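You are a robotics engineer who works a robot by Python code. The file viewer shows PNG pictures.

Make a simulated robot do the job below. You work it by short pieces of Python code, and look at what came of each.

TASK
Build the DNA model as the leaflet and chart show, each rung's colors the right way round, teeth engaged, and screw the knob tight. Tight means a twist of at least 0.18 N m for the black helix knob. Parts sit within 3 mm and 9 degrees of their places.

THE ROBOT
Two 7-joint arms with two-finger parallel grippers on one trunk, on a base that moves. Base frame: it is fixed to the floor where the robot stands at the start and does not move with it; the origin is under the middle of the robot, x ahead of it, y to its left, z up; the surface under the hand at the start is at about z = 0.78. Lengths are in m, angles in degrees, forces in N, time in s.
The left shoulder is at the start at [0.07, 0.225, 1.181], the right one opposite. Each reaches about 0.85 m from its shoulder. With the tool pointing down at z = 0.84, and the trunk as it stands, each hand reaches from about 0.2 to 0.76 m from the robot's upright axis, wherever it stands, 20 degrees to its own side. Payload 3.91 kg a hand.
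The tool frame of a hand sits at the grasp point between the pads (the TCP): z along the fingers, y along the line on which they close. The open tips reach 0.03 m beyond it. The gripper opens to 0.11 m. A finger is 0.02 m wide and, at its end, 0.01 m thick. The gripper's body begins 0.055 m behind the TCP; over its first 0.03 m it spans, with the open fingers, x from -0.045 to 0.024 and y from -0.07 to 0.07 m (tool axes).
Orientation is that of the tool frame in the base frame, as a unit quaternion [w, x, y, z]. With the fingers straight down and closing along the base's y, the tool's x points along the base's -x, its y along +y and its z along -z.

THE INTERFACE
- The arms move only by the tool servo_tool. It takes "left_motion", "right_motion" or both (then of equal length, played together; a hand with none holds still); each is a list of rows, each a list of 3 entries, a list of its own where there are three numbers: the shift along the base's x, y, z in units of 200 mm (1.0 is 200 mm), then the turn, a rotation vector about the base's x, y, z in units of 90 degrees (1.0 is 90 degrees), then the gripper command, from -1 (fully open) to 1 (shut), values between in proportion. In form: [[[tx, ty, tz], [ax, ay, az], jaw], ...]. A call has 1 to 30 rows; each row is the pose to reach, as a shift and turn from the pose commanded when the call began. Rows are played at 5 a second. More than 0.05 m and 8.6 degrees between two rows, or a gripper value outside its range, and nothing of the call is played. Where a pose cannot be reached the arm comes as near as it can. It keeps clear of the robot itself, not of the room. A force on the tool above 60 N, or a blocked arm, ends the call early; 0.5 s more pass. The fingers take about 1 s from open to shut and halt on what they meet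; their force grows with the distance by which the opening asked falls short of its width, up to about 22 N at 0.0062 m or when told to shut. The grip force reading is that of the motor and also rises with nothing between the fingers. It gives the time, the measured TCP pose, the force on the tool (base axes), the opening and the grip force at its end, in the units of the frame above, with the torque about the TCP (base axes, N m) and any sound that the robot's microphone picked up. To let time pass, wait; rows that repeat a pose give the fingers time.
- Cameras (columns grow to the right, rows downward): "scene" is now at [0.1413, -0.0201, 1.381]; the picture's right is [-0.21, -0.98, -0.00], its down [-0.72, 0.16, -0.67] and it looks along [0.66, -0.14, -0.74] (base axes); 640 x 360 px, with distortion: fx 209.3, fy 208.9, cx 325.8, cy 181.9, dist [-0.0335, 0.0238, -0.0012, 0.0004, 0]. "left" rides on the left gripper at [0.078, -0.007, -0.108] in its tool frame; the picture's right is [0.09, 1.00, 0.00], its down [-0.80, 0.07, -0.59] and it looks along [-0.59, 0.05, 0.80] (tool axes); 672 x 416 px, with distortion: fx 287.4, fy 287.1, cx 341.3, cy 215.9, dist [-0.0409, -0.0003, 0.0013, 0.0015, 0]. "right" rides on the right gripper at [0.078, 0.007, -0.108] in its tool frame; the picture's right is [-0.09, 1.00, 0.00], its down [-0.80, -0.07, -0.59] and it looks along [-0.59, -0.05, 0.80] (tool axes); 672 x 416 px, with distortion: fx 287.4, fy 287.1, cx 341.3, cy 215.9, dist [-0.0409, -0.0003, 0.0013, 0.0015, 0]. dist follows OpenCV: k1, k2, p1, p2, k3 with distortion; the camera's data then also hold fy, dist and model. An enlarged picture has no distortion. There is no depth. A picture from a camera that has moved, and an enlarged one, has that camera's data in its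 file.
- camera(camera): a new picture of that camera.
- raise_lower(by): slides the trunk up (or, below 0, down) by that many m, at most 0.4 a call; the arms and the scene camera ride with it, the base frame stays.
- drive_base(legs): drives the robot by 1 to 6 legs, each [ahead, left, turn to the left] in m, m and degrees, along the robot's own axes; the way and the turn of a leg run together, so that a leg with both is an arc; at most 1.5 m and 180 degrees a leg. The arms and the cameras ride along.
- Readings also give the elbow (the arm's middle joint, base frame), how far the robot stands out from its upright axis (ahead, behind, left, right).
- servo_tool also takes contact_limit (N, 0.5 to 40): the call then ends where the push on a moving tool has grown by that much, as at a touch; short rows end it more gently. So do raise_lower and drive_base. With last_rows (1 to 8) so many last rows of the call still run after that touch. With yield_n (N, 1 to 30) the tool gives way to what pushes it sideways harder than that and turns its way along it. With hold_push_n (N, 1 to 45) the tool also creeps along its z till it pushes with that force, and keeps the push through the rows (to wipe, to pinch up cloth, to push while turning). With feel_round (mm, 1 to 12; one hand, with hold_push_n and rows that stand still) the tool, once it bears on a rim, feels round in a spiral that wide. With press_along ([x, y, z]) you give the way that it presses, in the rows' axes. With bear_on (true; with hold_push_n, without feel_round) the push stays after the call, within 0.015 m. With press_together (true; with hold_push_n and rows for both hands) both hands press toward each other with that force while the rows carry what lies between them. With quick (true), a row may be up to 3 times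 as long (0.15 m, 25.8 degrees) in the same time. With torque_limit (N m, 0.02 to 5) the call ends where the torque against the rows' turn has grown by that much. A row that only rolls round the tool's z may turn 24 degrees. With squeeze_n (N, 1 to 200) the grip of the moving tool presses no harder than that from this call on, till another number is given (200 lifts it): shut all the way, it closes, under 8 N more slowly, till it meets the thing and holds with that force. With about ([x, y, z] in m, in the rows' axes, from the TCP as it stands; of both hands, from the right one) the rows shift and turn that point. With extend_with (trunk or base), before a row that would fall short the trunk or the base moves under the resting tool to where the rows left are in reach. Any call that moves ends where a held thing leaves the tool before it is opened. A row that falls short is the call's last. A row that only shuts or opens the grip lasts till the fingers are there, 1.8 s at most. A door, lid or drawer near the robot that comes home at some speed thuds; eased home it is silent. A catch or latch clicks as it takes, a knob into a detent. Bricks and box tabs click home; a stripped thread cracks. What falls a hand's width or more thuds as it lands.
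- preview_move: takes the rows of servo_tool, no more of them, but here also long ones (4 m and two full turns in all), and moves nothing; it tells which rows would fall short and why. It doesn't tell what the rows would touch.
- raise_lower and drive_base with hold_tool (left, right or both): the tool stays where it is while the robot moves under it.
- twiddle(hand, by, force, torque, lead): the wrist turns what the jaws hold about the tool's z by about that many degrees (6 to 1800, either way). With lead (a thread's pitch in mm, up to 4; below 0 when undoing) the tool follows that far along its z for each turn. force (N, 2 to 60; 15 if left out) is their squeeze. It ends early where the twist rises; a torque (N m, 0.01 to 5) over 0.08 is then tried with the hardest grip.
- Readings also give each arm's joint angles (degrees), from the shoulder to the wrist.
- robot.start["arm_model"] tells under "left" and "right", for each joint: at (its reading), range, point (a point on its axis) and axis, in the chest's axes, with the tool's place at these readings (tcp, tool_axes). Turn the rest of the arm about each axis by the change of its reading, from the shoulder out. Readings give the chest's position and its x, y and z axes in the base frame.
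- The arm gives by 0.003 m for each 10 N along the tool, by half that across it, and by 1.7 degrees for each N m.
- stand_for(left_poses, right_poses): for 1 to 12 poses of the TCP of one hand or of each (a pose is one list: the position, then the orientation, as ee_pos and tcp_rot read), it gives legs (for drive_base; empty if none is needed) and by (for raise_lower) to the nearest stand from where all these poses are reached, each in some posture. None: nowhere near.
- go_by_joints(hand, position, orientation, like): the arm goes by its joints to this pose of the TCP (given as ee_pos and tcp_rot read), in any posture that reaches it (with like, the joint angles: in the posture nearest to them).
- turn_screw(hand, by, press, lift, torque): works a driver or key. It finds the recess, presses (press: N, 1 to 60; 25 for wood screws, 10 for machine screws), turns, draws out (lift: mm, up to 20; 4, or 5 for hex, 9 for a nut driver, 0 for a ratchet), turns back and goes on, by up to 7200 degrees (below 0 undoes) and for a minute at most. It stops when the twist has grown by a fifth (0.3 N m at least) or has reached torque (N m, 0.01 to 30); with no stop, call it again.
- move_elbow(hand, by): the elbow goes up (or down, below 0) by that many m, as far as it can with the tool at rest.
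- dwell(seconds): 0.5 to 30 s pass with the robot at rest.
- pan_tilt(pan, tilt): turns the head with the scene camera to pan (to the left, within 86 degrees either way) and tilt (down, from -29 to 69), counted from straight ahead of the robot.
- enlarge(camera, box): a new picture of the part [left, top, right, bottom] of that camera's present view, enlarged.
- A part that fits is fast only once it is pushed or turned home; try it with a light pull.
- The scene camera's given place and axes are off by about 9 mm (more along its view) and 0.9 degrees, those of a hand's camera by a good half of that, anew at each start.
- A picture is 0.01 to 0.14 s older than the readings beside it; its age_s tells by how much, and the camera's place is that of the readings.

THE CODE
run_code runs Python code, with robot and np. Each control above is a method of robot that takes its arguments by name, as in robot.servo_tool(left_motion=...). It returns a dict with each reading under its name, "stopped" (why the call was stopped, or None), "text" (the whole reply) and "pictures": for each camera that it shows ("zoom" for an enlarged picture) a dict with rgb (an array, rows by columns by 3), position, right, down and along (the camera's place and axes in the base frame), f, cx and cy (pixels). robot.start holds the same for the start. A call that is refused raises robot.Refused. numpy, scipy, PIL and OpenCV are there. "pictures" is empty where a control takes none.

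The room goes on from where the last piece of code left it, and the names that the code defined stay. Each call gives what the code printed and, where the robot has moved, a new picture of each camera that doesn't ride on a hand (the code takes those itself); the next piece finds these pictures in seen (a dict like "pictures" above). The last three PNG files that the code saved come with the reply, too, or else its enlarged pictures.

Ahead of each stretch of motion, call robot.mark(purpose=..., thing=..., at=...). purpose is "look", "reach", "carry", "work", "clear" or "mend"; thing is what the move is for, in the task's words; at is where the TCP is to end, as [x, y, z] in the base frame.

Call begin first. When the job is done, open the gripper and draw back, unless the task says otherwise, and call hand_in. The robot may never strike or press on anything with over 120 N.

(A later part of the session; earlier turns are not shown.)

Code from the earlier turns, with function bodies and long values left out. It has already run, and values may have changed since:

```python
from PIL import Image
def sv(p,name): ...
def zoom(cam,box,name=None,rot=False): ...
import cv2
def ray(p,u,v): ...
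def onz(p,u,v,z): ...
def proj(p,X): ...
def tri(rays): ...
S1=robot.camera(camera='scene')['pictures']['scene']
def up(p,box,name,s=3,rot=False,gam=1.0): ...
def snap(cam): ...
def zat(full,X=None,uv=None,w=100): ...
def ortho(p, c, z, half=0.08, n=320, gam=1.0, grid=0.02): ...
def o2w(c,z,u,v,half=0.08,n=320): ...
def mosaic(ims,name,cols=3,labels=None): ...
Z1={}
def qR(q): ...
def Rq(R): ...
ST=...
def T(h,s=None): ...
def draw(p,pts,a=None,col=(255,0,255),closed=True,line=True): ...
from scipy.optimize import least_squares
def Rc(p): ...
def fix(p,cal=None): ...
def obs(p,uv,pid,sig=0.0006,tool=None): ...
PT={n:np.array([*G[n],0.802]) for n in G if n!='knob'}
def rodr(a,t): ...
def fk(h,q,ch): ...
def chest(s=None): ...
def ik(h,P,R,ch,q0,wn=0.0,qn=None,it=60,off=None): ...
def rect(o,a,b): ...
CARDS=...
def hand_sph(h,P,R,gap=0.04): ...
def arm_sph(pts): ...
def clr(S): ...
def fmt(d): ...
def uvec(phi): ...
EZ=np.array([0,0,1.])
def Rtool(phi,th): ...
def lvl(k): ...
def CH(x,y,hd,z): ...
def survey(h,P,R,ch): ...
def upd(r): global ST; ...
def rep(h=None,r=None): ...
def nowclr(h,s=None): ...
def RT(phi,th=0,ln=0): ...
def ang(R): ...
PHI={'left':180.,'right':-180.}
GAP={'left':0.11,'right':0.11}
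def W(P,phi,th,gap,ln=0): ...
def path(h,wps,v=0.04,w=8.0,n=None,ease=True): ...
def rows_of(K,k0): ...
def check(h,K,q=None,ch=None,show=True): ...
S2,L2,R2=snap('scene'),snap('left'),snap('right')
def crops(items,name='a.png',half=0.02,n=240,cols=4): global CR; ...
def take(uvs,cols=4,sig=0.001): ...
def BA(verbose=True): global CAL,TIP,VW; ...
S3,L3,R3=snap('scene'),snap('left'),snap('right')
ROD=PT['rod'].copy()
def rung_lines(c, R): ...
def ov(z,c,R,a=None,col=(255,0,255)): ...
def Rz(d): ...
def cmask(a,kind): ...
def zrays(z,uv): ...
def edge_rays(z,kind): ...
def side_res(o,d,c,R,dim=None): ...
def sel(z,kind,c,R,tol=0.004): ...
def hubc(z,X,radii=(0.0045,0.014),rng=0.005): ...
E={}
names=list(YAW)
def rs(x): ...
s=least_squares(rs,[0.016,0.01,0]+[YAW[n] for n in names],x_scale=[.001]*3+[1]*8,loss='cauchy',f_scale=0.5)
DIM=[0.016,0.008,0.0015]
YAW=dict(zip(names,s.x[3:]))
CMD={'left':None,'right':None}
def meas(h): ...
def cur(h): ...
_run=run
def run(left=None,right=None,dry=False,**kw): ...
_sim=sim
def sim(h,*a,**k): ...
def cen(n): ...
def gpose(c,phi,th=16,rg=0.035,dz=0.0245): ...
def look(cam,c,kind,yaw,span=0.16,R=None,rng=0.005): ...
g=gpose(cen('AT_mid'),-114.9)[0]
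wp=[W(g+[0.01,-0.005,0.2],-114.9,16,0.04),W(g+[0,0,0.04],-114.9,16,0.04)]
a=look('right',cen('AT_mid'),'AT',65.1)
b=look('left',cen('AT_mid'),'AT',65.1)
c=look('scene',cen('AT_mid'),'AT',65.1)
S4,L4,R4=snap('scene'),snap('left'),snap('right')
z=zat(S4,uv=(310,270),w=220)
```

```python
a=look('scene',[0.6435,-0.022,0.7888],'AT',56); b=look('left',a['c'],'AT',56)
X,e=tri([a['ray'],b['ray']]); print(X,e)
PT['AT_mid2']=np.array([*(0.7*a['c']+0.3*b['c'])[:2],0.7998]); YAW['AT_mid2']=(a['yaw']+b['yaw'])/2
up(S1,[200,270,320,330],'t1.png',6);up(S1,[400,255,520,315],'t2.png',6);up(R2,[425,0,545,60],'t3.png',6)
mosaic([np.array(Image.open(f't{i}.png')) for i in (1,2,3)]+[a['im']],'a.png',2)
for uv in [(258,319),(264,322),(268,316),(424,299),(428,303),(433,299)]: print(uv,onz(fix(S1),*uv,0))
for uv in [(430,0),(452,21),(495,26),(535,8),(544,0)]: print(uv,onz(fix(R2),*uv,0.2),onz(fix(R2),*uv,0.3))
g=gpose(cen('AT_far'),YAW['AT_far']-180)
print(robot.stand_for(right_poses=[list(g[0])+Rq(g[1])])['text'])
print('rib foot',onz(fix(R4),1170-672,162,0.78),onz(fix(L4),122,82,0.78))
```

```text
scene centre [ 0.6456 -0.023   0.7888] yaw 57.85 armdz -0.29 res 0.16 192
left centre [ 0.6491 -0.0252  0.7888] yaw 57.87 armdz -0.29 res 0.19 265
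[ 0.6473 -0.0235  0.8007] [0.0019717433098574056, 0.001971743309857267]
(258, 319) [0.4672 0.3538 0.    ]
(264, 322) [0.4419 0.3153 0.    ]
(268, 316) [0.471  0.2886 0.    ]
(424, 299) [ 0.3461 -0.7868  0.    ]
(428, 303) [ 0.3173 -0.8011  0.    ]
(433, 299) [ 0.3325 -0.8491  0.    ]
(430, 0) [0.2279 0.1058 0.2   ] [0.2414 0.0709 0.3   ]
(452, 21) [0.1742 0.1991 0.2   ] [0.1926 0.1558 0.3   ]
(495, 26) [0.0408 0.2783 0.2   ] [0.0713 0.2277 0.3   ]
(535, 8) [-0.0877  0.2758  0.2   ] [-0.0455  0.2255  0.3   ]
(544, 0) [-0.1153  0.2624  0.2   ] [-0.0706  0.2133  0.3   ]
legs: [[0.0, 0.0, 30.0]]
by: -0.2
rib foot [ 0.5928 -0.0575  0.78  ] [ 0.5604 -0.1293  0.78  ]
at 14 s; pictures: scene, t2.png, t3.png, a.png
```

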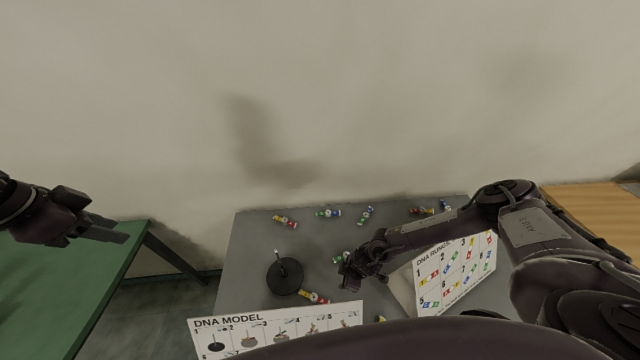

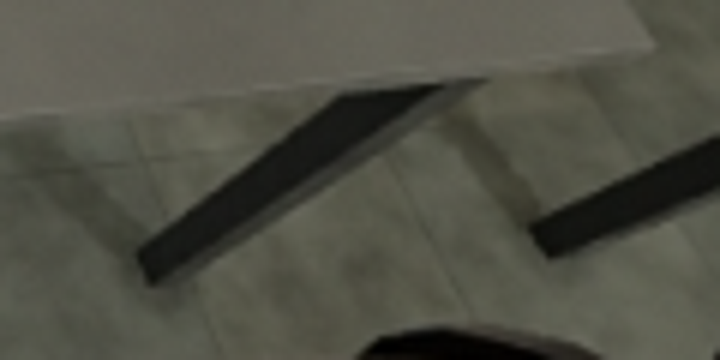

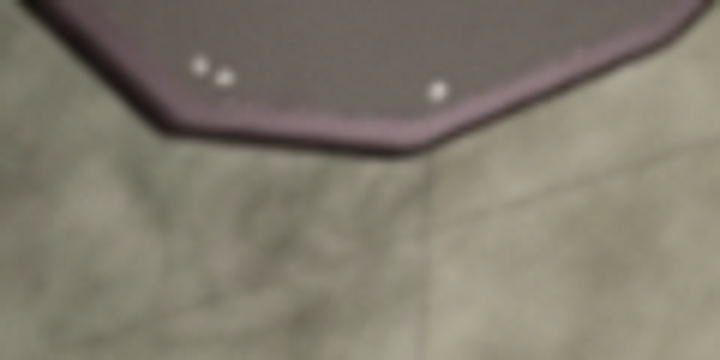

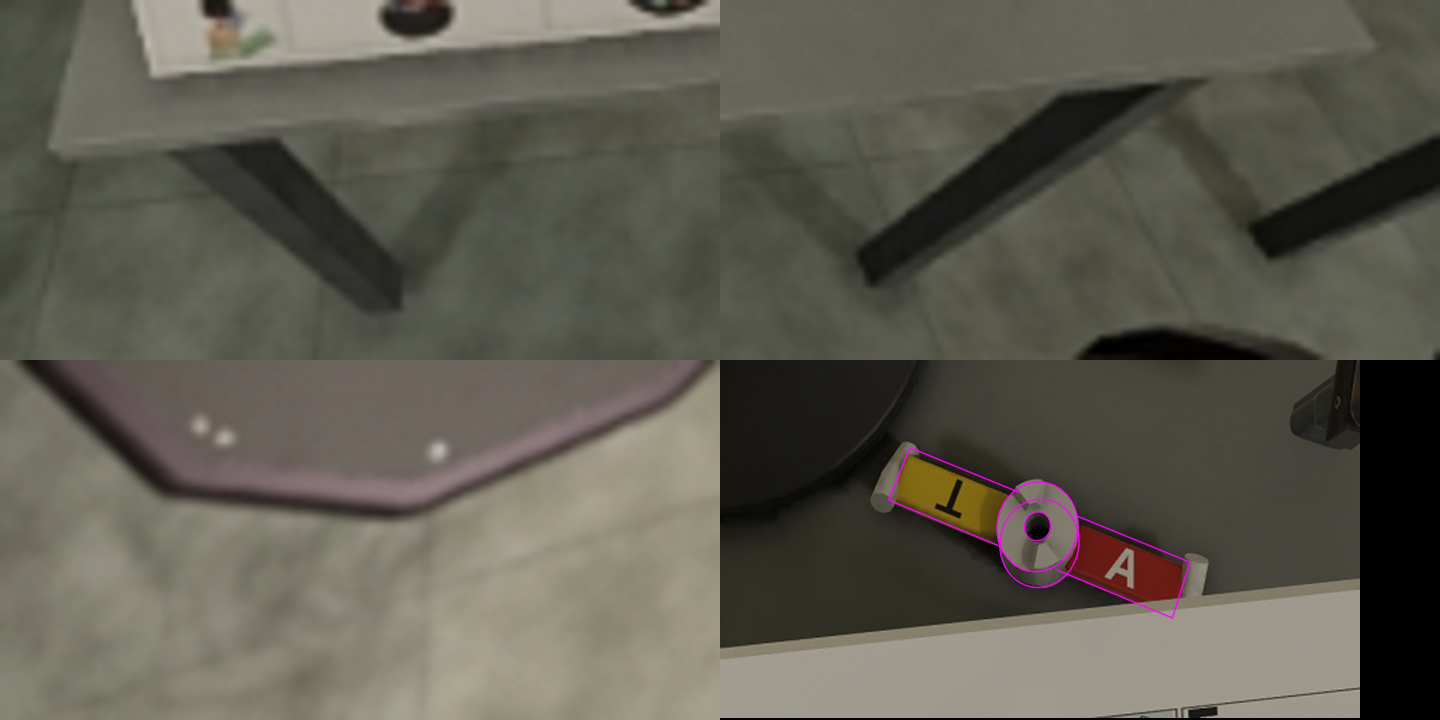

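```python
Y1=67.8
def lvl(k): return np.array([*ROD[:2],0.813+0.022*(k-0.5)])
def q_at(h,base,q=None):
    q=np.array(ST[h+'_joint angles'] if q is None else q); b0=np.r_[ST['robot x, y, heading'],ST['chest position'][2]]; P,R=T(h);D={}
    for t in np.linspace(0,1,12):
        ch=CH(*(b0+(np.array(base)-b0)*t)); q,e=ik(h,P,R,ch,q); d=clr(arm_sph(fk(h,q,ch)[2])); D={n:min(d[n],D.get(n,9)) for n in d}
    print(' hold',h,round(e,4),fmt(D),q.round()); return q
for base in [(0.317,-0.003,30,1.42),(0.317,-0.003,25,1.36),(0.34,-0.003,28,1.42),(0.34,-0.003,25,1.38)]:
    print(base); q=q_at('right',base); q_at('left',base)
    ph=YAW['AT_far']-180; g=gpose(cen('AT_far'),ph)[0]; p1=gpose(lvl(1),Y1-180)[0]
    q=sim('right',[W([0.85,-0.09,0.89],-121,16,.04),W(g,ph,16,.045)],base,q)
    q=sim('right',[W(g+[-0.05,0,0.15],ph,16,.02),W(p1+[0,0,0.21],-112.5,16,.02)],base,q)
    q=sim('right',[W(p1,-112.5,16,.02)],base,q)
    ph=YAW['GC_mid']-180; g=gpose(cen('GC_mid'),ph)[0]; p2=gpose(lvl(2),Y1+36)[0]
    q=sim('right',[W(g+[0,0,0.07],ph,16,.02),W(g,ph,16,.02)],base,q)
    q=sim('right',[W(g+[0.03,0.02,0.25],ph+50,16,.02),W(p2+[0,0,0.21],Y1+36,16,.02)],base,q)
    q=sim('right',[W(p2,Y1+36,16,.02)],base,q,k0=100)
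```

```text
(0.317, -0.003, 30, 1.42)
 hold right 0.0 leaflet:57 chart:53 [  53.   71. -131.  110.    1.  -25.   68.]
 hold left 0.0  [ 129.   29. -130.   94.  -50.   35.   84.]
right 11 rows; ikerr 0.0001 leaflet:72 chart:65 wall:54 qend [  58.   28. -115.   41.  -27.    8.   92.] elb [ 0.7561 -0.158   1.2708]
right 11 rows; ikerr 0.0001 wall:56 rod:41 qend [  85.   61. -110.  128.  -56.  -23.  112.] elb [ 0.7613 -0.3035  1.4012]
right 7 rows; ikerr 0.0 rod:15 qend [  61.   45. -121.   96.  -22.  -26.   91.] elb [ 0.7618 -0.2395  1.3031]
right 10 rows; ikerr 0.0 rod:32 qend [  62.   66. -138.   81.   -5.    9.   41.] elb [ 0.7268 -0.3405  1.344 ]
right 26 rows; ikerr 0.0001 rod:59 qend [ 103.   13. -123.   99.  -75.   11.  -82.] elb [ 0.7723 -0.0612  1.4776]
right 7 rows; ikerr 0.0 leaflet:79 rod:15 qend [  76.    0. -136.   68.  -58.    3.  -90.] elb [ 0.739  -0.0099  1.335 ]
(0.317, -0.003, 25, 1.36)
 hold right 0.0 leaflet:57 chart:51 [  63.   78. -129.  120.  -13.  -27.   67.]
 hold left 0.0  [ 138.   35. -130.   96.  -57.   40.   83.]
right 11 rows; ikerr 0.0 leaflet:72 chart:65 wall:54 qend [  66.   29. -113.   51.  -34.    4.   91.] elb [ 0.7587 -0.1931  1.2466]
right 11 rows; ikerr 0.0 wall:56 rod:41 qend [  93.   55. -104.  129.  -66.  -14.  118.] elb [ 0.7501 -0.3121  1.3657]
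right 7 rows; ikerr 0.0 rod:15 qend [  68.   45. -118.  104.  -33.  -27.   94.] elb [ 0.752  -0.2701  1.2687]
right 10 rows; ikerr 0.0 rod:32 qend [  73.   72. -134.   92.  -21.    7.   34.] elb [ 0.6876 -0.3921  1.3164]
right 26 rows; ikerr 0.0 rod:59 qend [ 109.    8. -118.   97.  -80.   18.  -85.] elb [ 0.7507 -0.0803  1.45  ]
right 7 rows; ikerr 0.0 leaflet:79 rod:15 qend [  84.   -2. -133.   75.  -63.    5.  -89.] elb [ 0.7384 -0.0298  1.3155]
(0.34, -0.003, 28, 1.42)
 hold right 0.0 leaflet:57 chart:51 [  52.   69. -131.  111.    2.  -27.   66.]
 hold left 0.0  [ 132.   35. -131.  102.  -51.   33.   85.]
right 11 rows; ikerr 0.0001 leaflet:72 chart:65 wall:54 qend [  59.   28. -114.   46.  -27.    3.   92.] elb [ 0.775  -0.1745  1.2735]
right 11 rows; ikerr 0.0001 wall:56 rod:41 qend [  84.   57. -110.  129.  -57.  -25.  115.] elb [ 0.7827 -0.3004  1.3965]
right 7 rows; ikerr 0.0 rod:15 qend [  60.   42. -121.   97.  -22.  -29.   91.] elb [ 0.7764 -0.2439  1.2963]
right 10 rows; ikerr 0.0 rod:32 qend [  62.   65. -139.   84.   -5.    7.   40.] elb [ 0.7404 -0.3509  1.344 ]
right 26 rows; ikerr 0.0001 rod:59 qend [ 103.    8. -123.  100.  -74.   12.  -78.] elb [ 0.7846 -0.0565  1.4811]
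right 7 rows; ikerr 0.0 leaflet:79 rod:15 qend [  76.   -4. -138.   70.  -58.    3.  -87.] elb [ 0.751  -0.0069  1.3364]
(0.34, -0.003, 25, 1.38)
 hold right 0.0 leaflet:57 chart:49 [  59.   74. -131.  118.   -6.  -29.   65.]
 hold left 0.0  [ 138.   39. -131.  103.  -57.   36.   84.]
right 11 rows; ikerr 0.0 leaflet:72 chart:64 wall:54 qend [  64.   30. -113.   54.  -32.    1.   92.] elb [ 0.7774 -0.198   1.2574]
right 11 rows; ikerr 0.0 wall:56 rod:41 qend [  89.   54. -106.  131.  -64.  -19.  120.] elb [ 0.7761 -0.3058  1.3743]
right 7 rows; ikerr 0.0 rod:15 qend [  65.   43. -119.  103.  -29.  -29.   94.] elb [ 0.7718 -0.2637  1.2743]
right 10 rows; ikerr 0.0 rod:32 qend [  70.   70. -137.   92.  -15.    5.   35.] elb [ 0.7149 -0.3859  1.3279]
right 26 rows; ikerr 0.0 rod:59 qend [ 105.    7. -116.   99.  -80.   14.  -81.] elb [ 0.7765 -0.074   1.4527]
right 7 rows; ikerr 0.0 leaflet:79 rod:15 qend [  80.   -3. -133.   74.  -63.    2.  -88.] elb [ 0.7549 -0.0252  1.3178]
at 14 s; pictures: none, as the robot has not moved
```

```python
def drive(legs,**kw):
    h0=ST['robot x, y, heading'][2]
    r=upd(robot.drive_base(legs=legs,**kw))
    for h in CMD:
        CMD[h]=None
        if kw.get('hold_tool') not in (h,'both'): PHI[h]+=ST['robot x, y, heading'][2]-h0
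    rep(); return r
def rung_lines(c,R):
    L=[];t=np.linspace(0,2*np.pi,48)
    for r_,z in ((0.014,0.011),(0.0045,0.011),(0.014,-0.011)): L.append(np.c_[r_*np.cos(t),r_*np.sin(t),0*t+z])
    for s in (1,-1): L.append(np.array([(s*0.0115,0.008,0.003),(s*0.053,0.008,0.003),(s*0.053,-0.008,0.003),(s*0.0115,-0.008,0.003)]))
    return [np.array(c)+l@R.T for l in L]
ph=YAW['AT_far']-180; g=gpose(cen('AT_far'),ph)[0]
robot.mark(purpose='reach',thing='rung 1 (A-T) at the back, by its red arm',at=g.tolist())
r=drive([[0,0,30]],hold_tool='both')
if not r['stopped']:
    wp=[W([0.82,-0.09,0.895],-121,16,.04),W(g+[0,0,0.04],ph,16,.04)]
    run(right=wp,dry=True)
```

```text
t 18.2 stopped None base [0.3151, -0.0013, 29.9] chest [0.323, 0.0016, 1.4211] {}
  left [0.7388, 0.3562, 1.2616] [133.62  15.84   0.21] F [0.1, 0.0, -0.5] T [0.01, 0.04, 0.03] gap 0.0438 0.0 q [128.2, 29.0, -127.4, 94.7, -52.0, 34.4, 84.3] elb [0.3935, 0.452, 1.577] | 
  right [0.671, -0.1447, 0.8523] [-115.15   16.07   -0.  ] F [0.1, 0.3, -0.8] T [-0.01, 0.02, 0.02] gap 0.0403 0.0 q [51.9, 72.6, -128.9, 109.4, 1.0, -23.9, 66.3] elb [0.6907, -0.3724, 1.344] | leaflet:57 chart:48 lribs:76
right 11 rows; ikerr 0.0 leaflet:69 chart:63 wall:54 qend [  63.   35. -112.   52.  -31.    4.   91.] elb [ 0.764  -0.1836  1.2989]
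every row is in reach
at 18 s; pictures: scene
```

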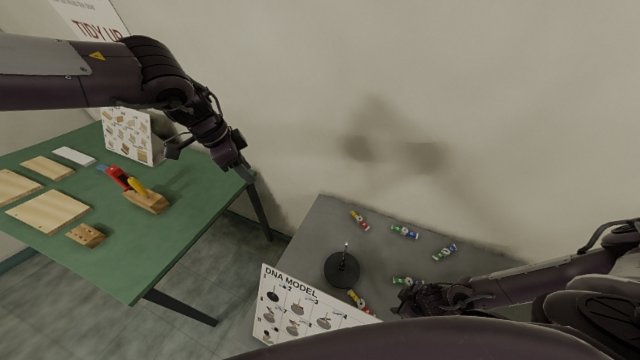

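```python
run(right=wp,v=0.035)
def look3(n,cams,c=None,yaw=None,name='a.png'):
    out={};ims=[]
    for cam in cams:
        try:
            out[cam]=look(cam,cen(n) if c is None else c,n[:2],YAW[n] if yaw is None else yaw); ims.append(out[cam]['im'])
            if cam==cams[0]: ims.append(out[cam]['imh'])
        except Exception as e: print(cam,'failed',e); ims.append(snap(cam)['rgb'])
    if len(out)>1: print('tri top',tri([o['ray'] for o in out.values()]))
    mosaic(ims,name,2); return out
o=look3('AT_far',['right','left','scene'])
```

```text
t 21.7 stopped None base [0.3151, -0.0013, 29.9] chest [0.3237, 0.0028, 1.4198] {"right joints allow a turn about the tool's z of": [260.0, -290.0]}
  right [0.9664, 0.019, 0.8519] [-127.27   16.04    0.25] F [0.1, -0.2, -0.4] T [0.0, 0.0, -0.02] gap 0.0403 0.1 q [61.4, 36.0, -106.6, 52.8, -33.3, 0.7, 87.4] elb [0.7607, -0.1929, 1.2944] | wall:53
  meas-cmd right [ 0.97  1.36 -0.46  0.06  0.04  0.25]
right centre [0.9927 0.0509 0.7888] yaw 52.85 armdz 0.06 res 0.15 193
left centre [0.9928 0.0519 0.7888] yaw 52.86 armdz -0.52 res 0.19 217
scene centre [0.9906 0.0495 0.7888] yaw 52.23 armdz -0.3 res 0.21 91
tri top (array([0.9927, 0.0506, 0.7988]), [0.0008815983856132229, 0.0009681576123037296, 0.0016747879589715851])
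at 22 s; pictures: scene, a.png
```

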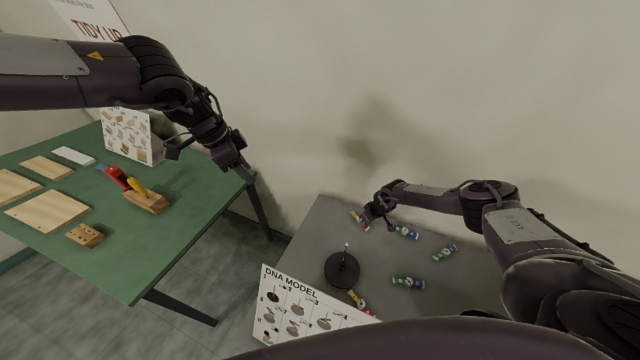

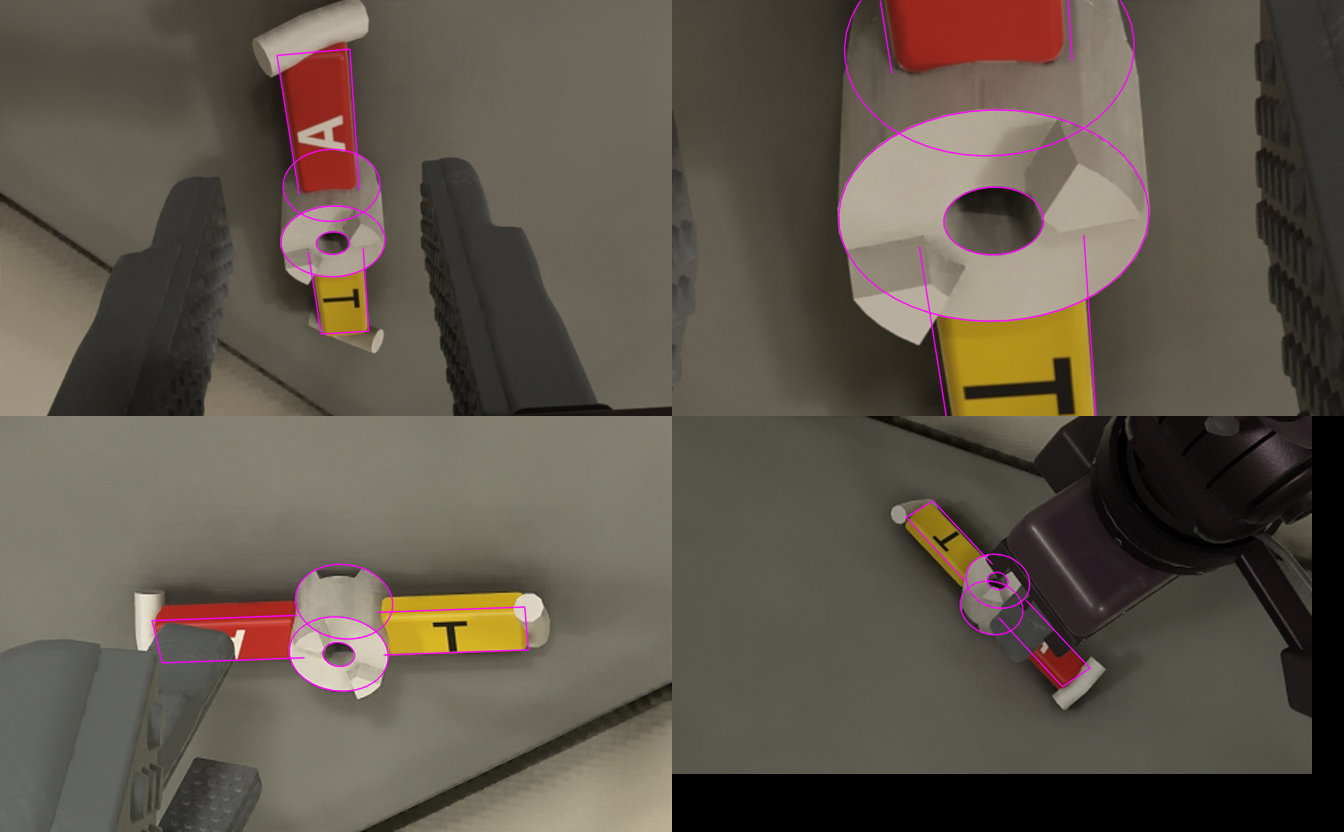

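```python
from scipy.optimize import minimize
def hubfit(zh,top,R=np.eye(3),radii=(0.0045,0.014)):
    g=cv2.GaussianBlur(zh['rgb'].astype(np.float32),(0,0),1.5); gx=cv2.Sobel(g,cv2.CV_32F,1,0);gy=cv2.Sobel(g,cv2.CV_32F,0,1); t=np.linspace(0,2*np.pi,180,endpoint=False)
    o=np.array(zh['position']); d=(top-o)/np.linalg.norm(top-o)
    def X(x): return top+1e-3*(R@[x[0],x[1],0]+d*x[2])
    def sc(x):
        s=0
        for r_ in radii:
            uv=proj(zh,X(x)+np.c_[r_*np.cos(t),r_*np.sin(t),0*t]@R.T); tg=np.roll(uv,-1,0)-np.roll(uv,1,0); nn=np.c_[tg[:,1],-tg[:,0]]/np.linalg.norm(tg,axis=1)[:,None]
            U,V=uv[None,:,0].astype(np.float32),uv[None,:,1].astype(np.float32)
            s+=np.sqrt(np.linalg.norm(cv2.remap(gx,U,V,1)[0]*nn[:,:1]+cv2.remap(gy,U,V,1)[0]*nn[:,1:],axis=1)).mean()
        return -s
    b=min((minimize(sc,[0,0,k],method='Nelder-Mead',options=dict(initial_simplex=np.array([[0,0,k],[.15,0,k],[0,.15,k],[0,0,k+1.5]]),xatol=0.02,fatol=1e-4)) for k in (-4,0,4)),key=lambda s:s.fun)
    return X(b.x)
def aim(h,w):
    # w is given in the frame of the present reading
    w=np.array(w,float); w[:3]-=(meas(h)-cur(h))[:3]; return w
top=hubfit(o['right']['zh'],o['right']['c']+[0,0,0.011]); print(top)
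c=0.5*(top-[0,0,0.011]+o['right']['c']); ph=o['right']['yaw']-180
g=aim('right',W(gpose(c,ph,rg=0.0335)[0],ph,16,0.034))
run(right=[g],v=0.016)
sv(snap('right'),'r.png')
o=look3('AT_far',['right','left'],c)
P,R=T('right'); print('in tool',R.T@(hubfit(o['right']['zh'],o['right']['c']+[0,0,0.011])-[0,0,0.011]-P),'want',R.T@(c-gpose(c,ph,rg=0.0335)[0]))
```

```text
[0.9923 0.0505 0.8003]
t 23.0 stopped None base [0.3151, -0.0013, 29.9] chest [0.3236, 0.0027, 1.4198] {"right joints allow a turn about the tool's z of": [340.0, -290.0]}
  right [0.968, 0.0183, 0.813] [-127.41   15.94    0.18] F [-0.2, -0.9, -0.3] T [0.01, 0.01, -0.02] gap 0.0346 0.0 q [56.4, 28.8, -106.6, 39.7, -30.2, 5.3, 85.2] elb [0.7483, -0.1635, 1.2659] | wall:51
  meas-cmd right [ 0.77  1.03 -0.06 -0.27 -0.06  0.18]
right centre [0.9909 0.0498 0.789 ] yaw 53.3 armdz -1.68 res 0.3 161
left centre [0.9927 0.0521 0.789 ] yaw 53.36 armdz 0.07 res 0.25 218
tri top (array([0.9928, 0.0515, 0.7988]), [0.0005162444531759958, 0.0005162444531757853])
in tool [-0.0315  0.001   0.0344] want [-0.0322  0.0003  0.0337]
at 23 s; pictures: scene, r.png, a.png
```

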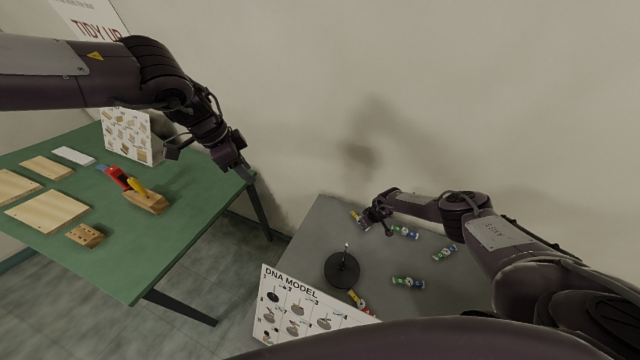

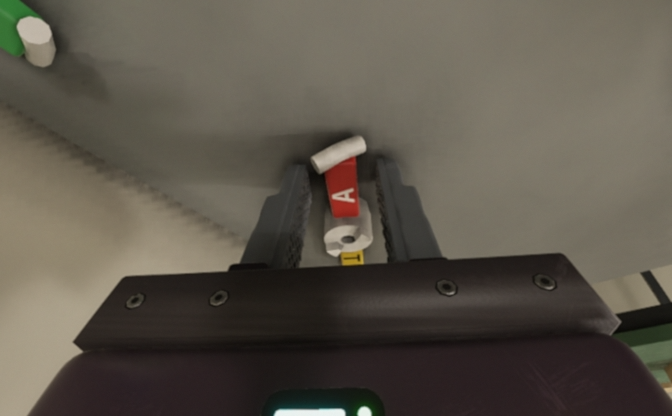

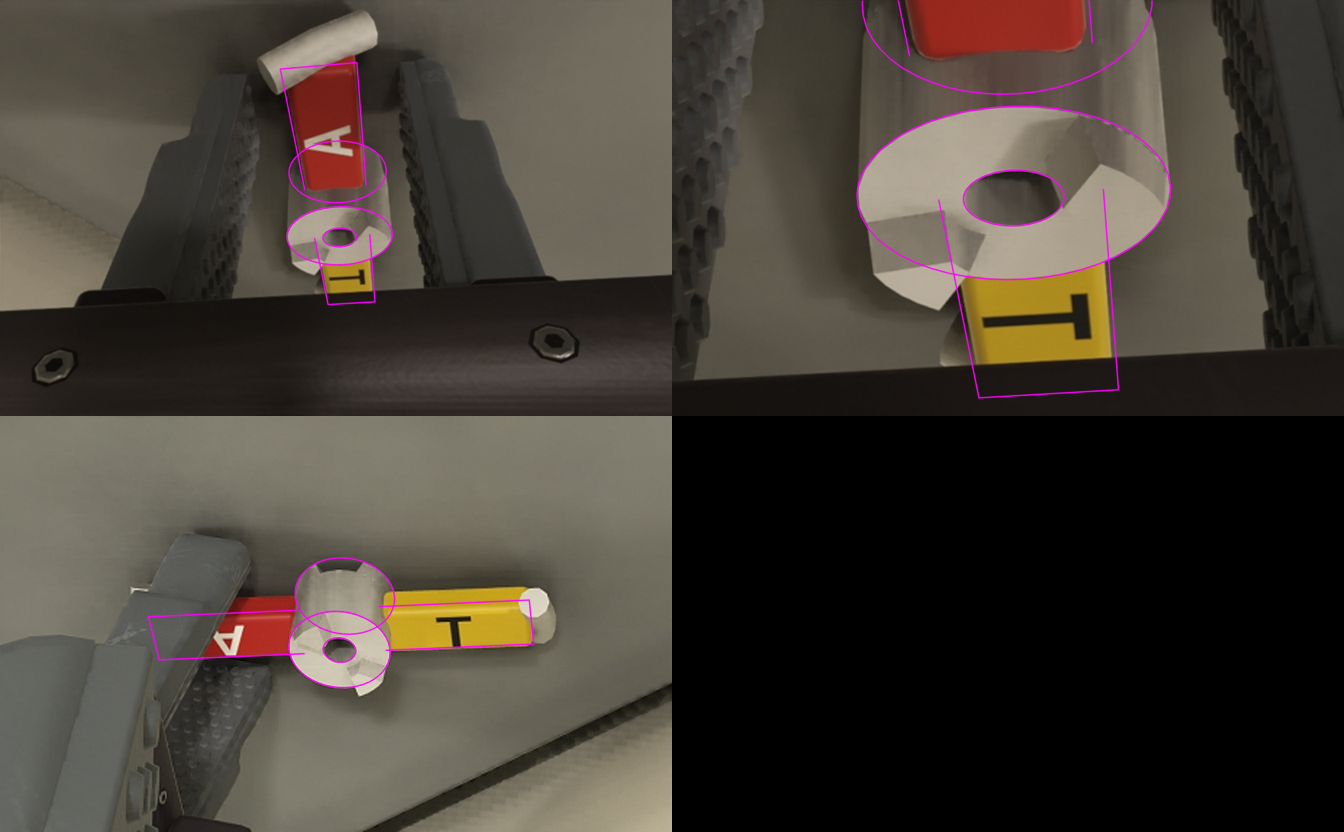

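```python
def grip(h,gap,**kw):
    r=upd(robot.servo_tool(**{h+'_motion':[[[0,0,0],[0,0,0],float(1-2*gap/0.11)]]},**kw)); GAP[h]=gap
    if CMD[h] is not None: CMD[h][6]=gap
    rep(h); return r
HELD={}
def inhand(h,kind,guess,Rrel,name='a.png',rng=0.004):
    # guess: hub centre in the tool frame; Rrel: rung axes in the tool frame
    P,R=T(h); Rr=R@Rrel; c=P+R@guess; F=snap(h); top=c+0.011*Rr[:,2]
    zh=fix(zat(F,uv=proj(fix(F),top)[0],w=110)); z=fix(zat(F,uv=proj(fix(F),c)[0],w=300))
    top=hubfit(zh,hubc(zh,top,rng=rng),Rr); c=top-0.011*Rr[:,2]; x=np.zeros(2)
    for tol in (0.003,0.0015):
        o,d=sel(z,kind,c,Rr@Rz(x[0])@rodr([0,1,0],np.radians(x[1])),tol)
        s=least_squares(lambda x:np.r_[side_res(o,d,c,Rr@Rz(x[0])@rodr([0,1,0],np.radians(x[1])))[0]*1000,x[1]*0.2],x,loss='cauchy',f_scale=0.15); x=s.x
    HELD[h]=dict(c=R.T@(c-P),R=Rrel@Rz(x[0]),kind=kind,dyaw=x[0],z=z,zh=zh)
    print('in hand',HELD[h]['c']*1000,'dyaw,pitch',x.round(2),'res',np.median(np.abs(s.fun)).round(2),'world',c)
    ims=[ov(z,c,Rr@Rz(x[0])),ov(zh,c,Rr@Rz(x[0]))]
    if name: mosaic(ims,name,2)
    return ims
RA=RT(0,16).T
i0=inhand('right','AT',np.array([-0.0315,0.001,0.0344]),RA,None)
grip('right',0.0)
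i1=inhand('right','AT',np.array([-0.0315,0.0,0.0344]),RA,None)
mosaic(i0+i1,'a.png',2)
```

```text
in hand [-31.4858   0.9888  34.4432] dyaw,pitch [0.99 4.35] res 0.16 world [0.9914 0.0504 0.7885]
t 23.8 stopped None base [0.3151, -0.0013, 29.9] chest [0.3236, 0.0028, 1.4198] {'left_mean force': [0.24, -0.32, -0.09], 'right_mean force': [-0.26, -0.04, -0.1], "right joints allow a turn about the tool's z of": [340.0, -290.0]}
  right [0.967, 0.0173, 0.8114] [-127.3    15.83    0.15] F [0.4, -0.2, 0.4] T [0.0, 0.02, -0.03] gap 0.0141 22.1 q [56.3, 28.6, -106.6, 39.3, -30.3, 5.5, 85.1] elb [0.7462, -0.1628, 1.2674] | wall:52
in hand [-34.1993  -0.3205  33.458 ] dyaw,pitch [0.02 7.35] res 0.42 world [0.9928 0.0505 0.7885]
at 24 s; pictures: scene, a.png
```

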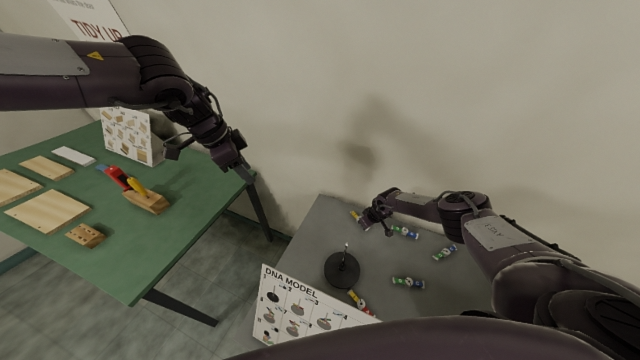

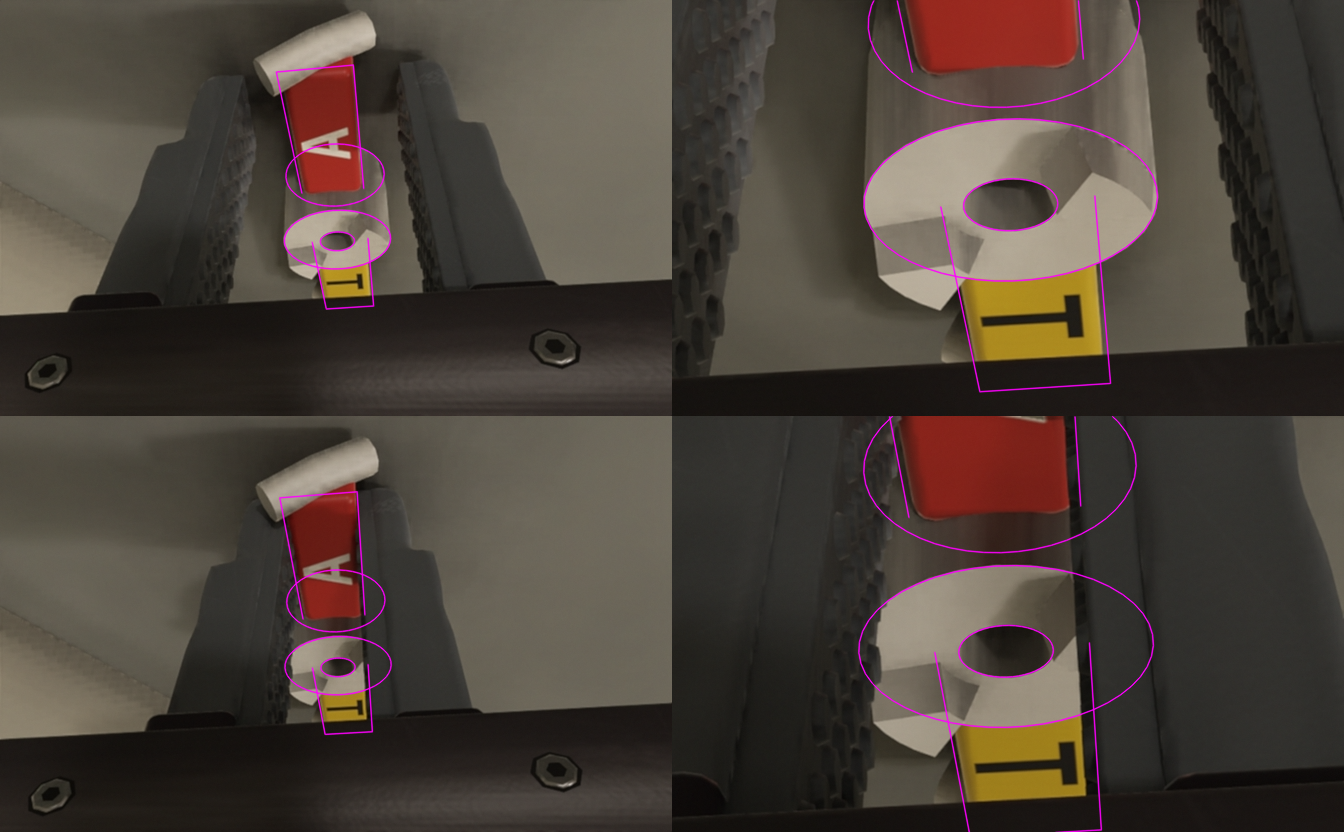

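```python
def hp_(h,c,phi,th,gap=0.0,ln=0): return W(np.array(c)-RT(phi,th,ln)@HELD[h]['c'],phi,th,gap,ln)
def off(w,d,gap=None):
    w=np.array(w); w[:3]+=d
    if gap is not None: w[6]=gap
    return w
HELD['right']['c']=np.array([-0.0333,-0.0002,0.0335])
hv=hp_('right',ROD+[0,0,0.019],Y1-180,16); c0=cur('right')
wp=[off(c0,[-0.004,0,0.04]),W([0.84,0.025,1.055],-118,16,0),aim('right',hv)]
run(right=wp,dry=True)
robot.mark(purpose='carry',thing='rung 1 (T-A) onto the rod',at=hp_('right',lvl(1),Y1-180,16)[:3].tolist())
run(right=wp,v=0.035,hold=1)
def rodview(cam,h,w=None):
    P,R=T(h); c=P+R@HELD[h]['c']; Rr=R@HELD[h]['R']; F=snap(cam); dist=np.linalg.norm(c-F['position'])
    z=fix(zat(F,uv=proj(fix(F),c-[0,0,0.012])[0],w=w or int(np.clip(F['f']*0.15/dist,60,400))))
    a=ov(z,c,Rr); draw(z,[ROD,ROD-[0,0,0.1]],a,(0,255,0)); return z,a
i=inhand('right','AT',HELD['right']['c'],RA,None)
zl,al=rodview('left','right'); zs,as_=rodview('scene','right')
mosaic([i[0],snap('right')['rgb'],al,as_],'a.png',2)
```

```text
right 12 rows; ikerr 0.0001 wall:53 rod:46 qend [  78.   63. -102.  127.  -59.  -24.  108.] elb [ 0.7487 -0.3102  1.384 ]
every row is in reach
t 26.8 stopped None base [0.3151, -0.0013, 29.9] chest [0.3228, 0.0023, 1.4211] {"right joints allow a turn about the tool's z of": [60.0, -290.0]}
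  right [0.7326, 0.034, 1.0559] [-112.28   15.87   -0.14] F [0.2, -0.7, -0.6] T [-0.02, 0.02, -0.02] gap 0.0141 22.0 q [80.8, 62.4, -105.0, 127.7, -58.0, -23.6, 109.5] elb [0.7495, -0.3083, 1.3885] | rod:50
  meas-cmd right [-0.55  0.89 -0.39 -0.08 -0.13 -0.14]
in hand [-30.8592  -0.1994  33.137 ] dyaw,pitch [ 0.74 12.15] res 0.28 world [0.7474 0.0698 1.0325]
at 27 s; pictures: scene, a.png
```

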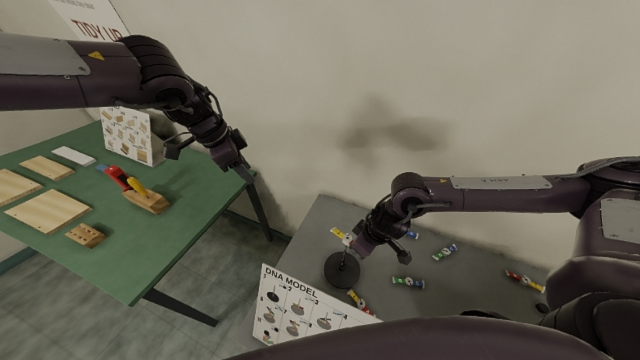

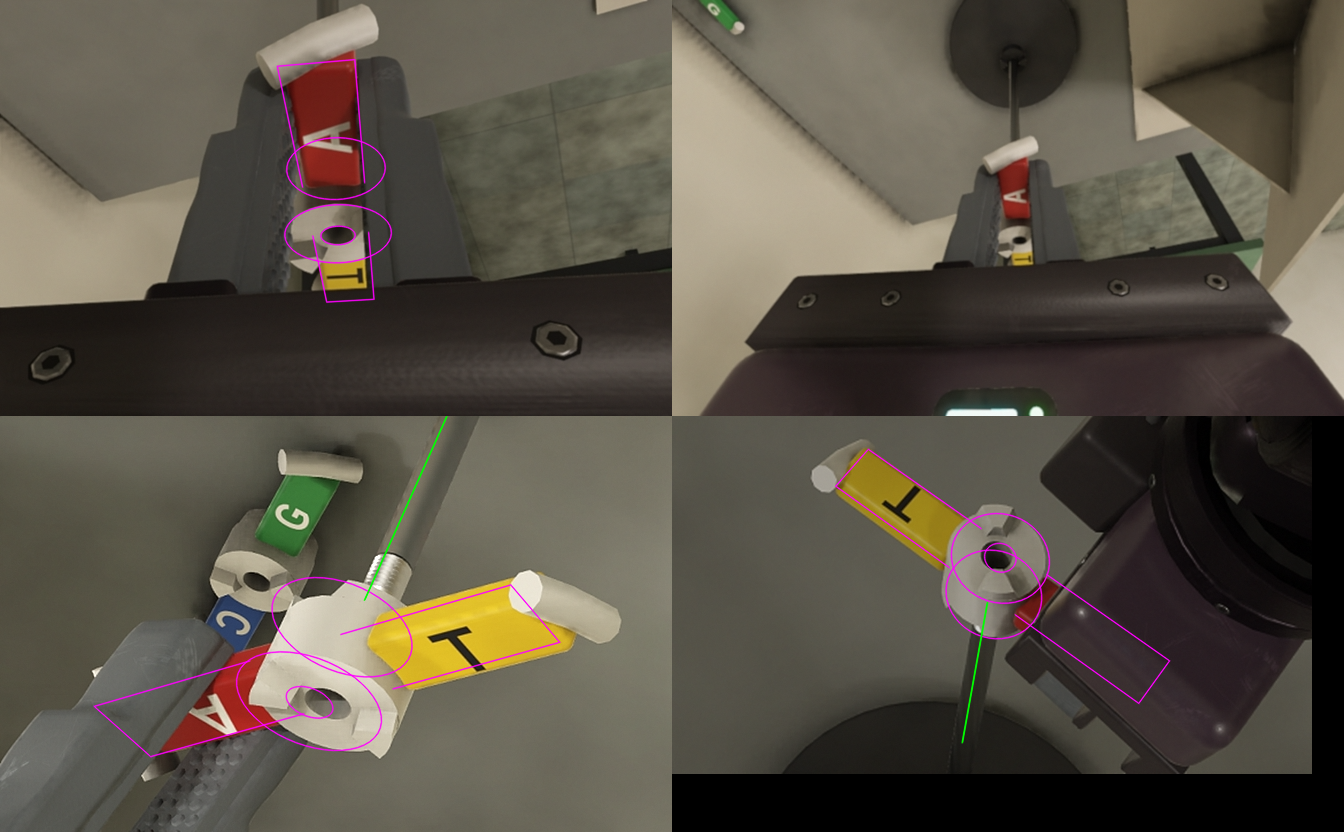

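```python
def rodfit(z,z0,z1,slope=False,rng=0.006):
    o=np.array(z['position']); n=np.cross(EZ,ROD-o); n/=np.linalg.norm(n)
    zs=np.linspace(z0,z1,60); ss=np.arange(-0.012,0.01201,0.00005)
    X=np.array([*ROD[:2],0])+zs[:,None,None]*EZ+ss[None,:,None]*n; uv=proj(z,X.reshape(-1,3)).reshape(60,-1,2).astype(np.float32)
    H,W_=z['rgb'].shape[:2]; ok=((uv[...,0]>1)&(uv[...,1]>1)&(uv[...,0]<W_-2)&(uv[...,1]<H-2)).all(1)
    a=cv2.remap(cv2.GaussianBlur(z['rgb'].astype(np.float32),(0,0),1.0),uv[...,0],uv[...,1],cv2.INTER_CUBIC)[ok]
    g=np.sqrt(np.linalg.norm(np.gradient(a,axis=1),axis=2)).mean(0)
    best=max(((g[i-k]+g[i+k],i,k) for k in range(76,83) for i in range(k,len(ss)-k) if abs(ss[i])<rng))
    return n,ss[best[1]],best[2]*0.1,ok.sum()
def align(h,cams,seg=None,name='a.png',zlow=0.82):
    P,R=T(h); c=P+R@HELD[h]['c']; Rr=R@HELD[h]['R']; A=[];b=[];ims=[];EE=[];rays=[]
    for cam in cams:
        F=snap(cam); Ff=fix(F); dist=np.linalg.norm(c-F['position']); top=c+0.011*Rr[:,2]
        z=fix(zat(F,uv=proj(Ff,c-[0,0,0.015])[0],w=int(np.clip(F['f']*0.19/dist,60,400))))
        zh=fix(zat(F,uv=proj(Ff,top)[0],w=int(np.clip(F['f']*0.065/dist,50,400))))
        t=hubc(zh,top,rng=0.005); rays.append((Ff['position'],(t-Ff['position'])/np.linalg.norm(t-Ff['position'])))
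        sg=(seg or {}).get(cam,(zlow+0.03,0.95) if cam==h else (max(zlow+0.02,0.93),0.985))
        zr=fix(zat(F,uv=proj(Ff,[*ROD[:2],np.mean(sg)])[0],w=int(np.clip(np.linalg.norm(np.diff(proj(Ff,[[*ROD[:2],sg[0]],[*ROD[:2],sg[1]]]),axis=0))*2,60,300))))
        n,s,wd,k=rodfit(zr,*sg); e=(t-ROD)@n-s; A.append(n[:2]); b.append(e)
        print(cam,'n',n[:2].round(2),'rod',round(s*1e3,2),'width',round(wd,1),'hub-rod',round(e*1e3,2))
        c2=t-0.011*Rr[:,2]; im=ov(z,c2,Rr)
        for q in (-0.004,0.004): draw(z,[ROD+(s+q)*n,np.array([*ROD[:2],sg[0]])+(s+q)*n],im,(0,255,0))
        ims.append(im)
        if cam!=h:
            try: EE.append((c2,*sel(z,HELD[h]['kind'],c2,Rr,0.0025)))
            except Exception as ex: pass
    e=np.linalg.lstsq(np.array(A),np.array(b),rcond=None)[0]; print('offset mm',e*1e3,'resid',(np.array(A)@e-b)*1e3,'tri top',tri(rays)[0],'model',top)
    if EE:
        s=least_squares(lambda x:np.r_[np.concatenate([side_res(o,d,c2+0.011*(Rr[:,2]-(Rr@rodr([0,1,0],np.radians(x[1])))[:,2])-[0,0,0.0003],Rr@Rz(x[0])@rodr([0,1,0],np.radians(x[1])))[0] for c2,o,d in EE])*1000,x*0.1],[0,0],loss='cauchy',f_scale=0.2)
        u=(Rr@Rz(s.x[0])@rodr([0,1,0],np.radians(s.x[1])))[:,0]; print('rung yaw',np.degrees(np.arctan2(u[1],u[0])).round(2),'camera-side arm rises',np.degrees(np.arcsin(u[2])).round(2),'res',np.median(np.abs(s.fun)).round(2))
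    mosaic(ims,name,2); return np.r_[e,0]
HELD['right']['c']=np.array([-0.0325,-0.0002,0.0338]);HELD['right']['R']=RA
e=align('right',['right','left','scene'])
```

```text
right n [-0.9   0.43] rod -0.15 width 7.9 hub-rod 0.68
left n [0.97 0.24] rod 2.4 width 7.9 hub-rod -0.7
scene n [-0.07  1.  ] rod -0.8 width 8.1 hub-rod 0.56
offset mm [-0.7056  0.4234] resid [ 0.1357  0.1197 -0.0868] tri top [0.7491 0.0713 1.0422] model [0.7481 0.0714 1.0433]
rung yaw -112.47 camera-side arm rises -0.18 res 0.1
at 27 s; pictures: a.png
```

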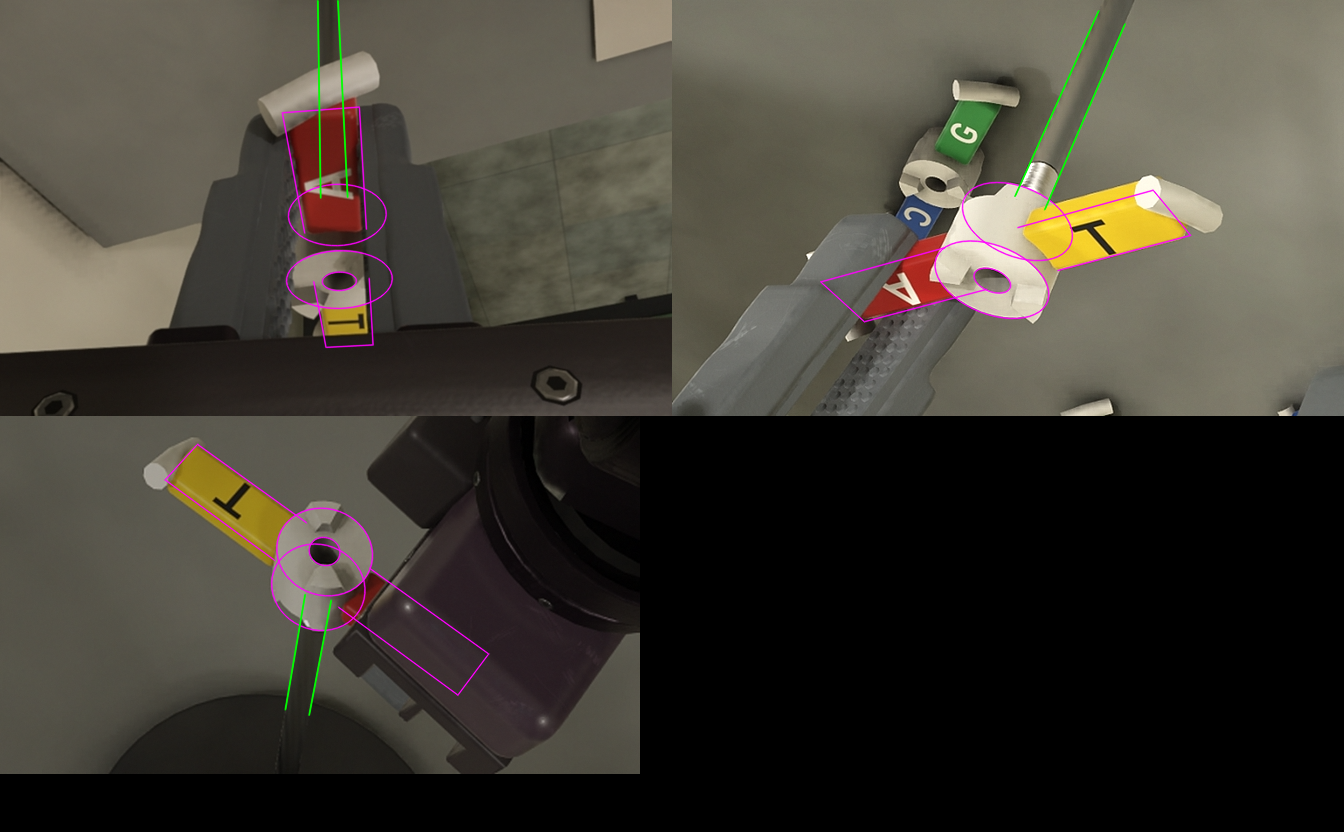

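```python
c0=off(cur('right'),-e)
r=run(right=[off(c0,[0,0,-0.003]),off(c0,[0,0,-0.032])],v=0.005,ease=False,contact_limit=3)
zl,al=rodview('left','right'); zs,as_=rodview('scene','right'); mosaic([zl['rgb'],zs['rgb']],'a.png',2)
```

```text
t 28.9 stopped stopped in row 7 (right hand): the force on the tool changed by as much as was asked; the commanded pose now lies on the row's line, as far along as the tool got base [0.3151, -0.0013, 29.9] chest [0.3231, 0.0022, 1.4211] {"right joints allow a turn about the tool's z of": [70.0, -290.0], 'stopped in row 7 (right hand)': "the force on the tool changed by as much as was asked; the commanded pose now lies on the row's line, as far along as the tool got"}
  right [0.7347, 0.0336, 1.0293] [-112.28   15.87   -0.14] F [0.1, -0.6, -1.1] T [-0.06, 0.05, 0.0] gap 0.0141 21.8 q [77.1, 61.4, -106.2, 124.4, -53.5, -25.7, 105.5] elb [0.7491, -0.3095, 1.3788] | rod:33
  meas-cmd right [ 0.85  0.91  5.01 -0.08 -0.13 -0.14]
at 29 s; pictures: scene, a.png
```

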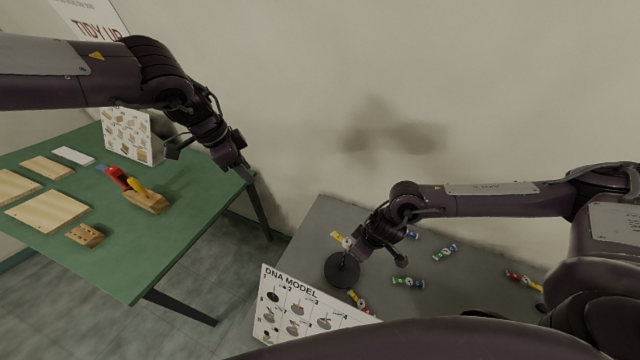

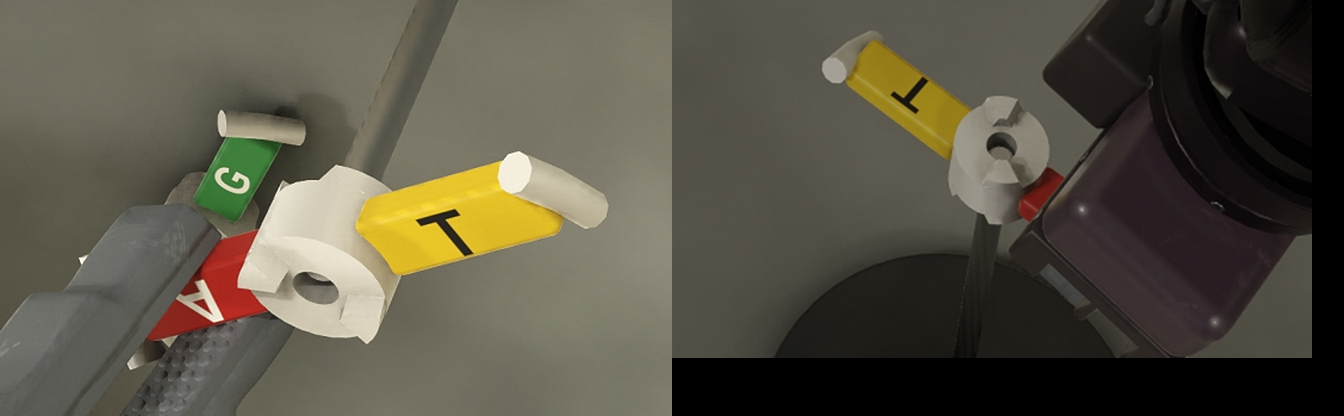

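```python
e=align('right',['right','left','scene'],seg={'left':(0.9,0.96),'scene':(0.88,0.94),'right':(0.85,0.93)})
old=HELD['right'].copy(); i=inhand('right','AT',HELD['right']['c'],RA,None); HELD['right']=old
```

```text
right n [-0.9   0.43] rod 1.15 width 8.0 hub-rod -0.88
left n [0.97 0.24] rod 2.15 width 7.9 hub-rod 0.84
scene n [-0.07  1.  ] rod -1.15 width 7.7 hub-rod 0.61
offset mm [0.9563 0.5279] resid [ 0.2386  0.2106 -0.1523] tri top [0.75   0.0714 1.0163] model [0.7502 0.071  1.0167]
rung yaw -112.9 camera-side arm rises 0.4 res 0.14
in hand [-31.9025   1.5481  33.5639] dyaw,pitch [ 0.64 12.48] res 0.24 world [0.7483 0.0711 1.0057]
at 29 s; pictures: a.png
```

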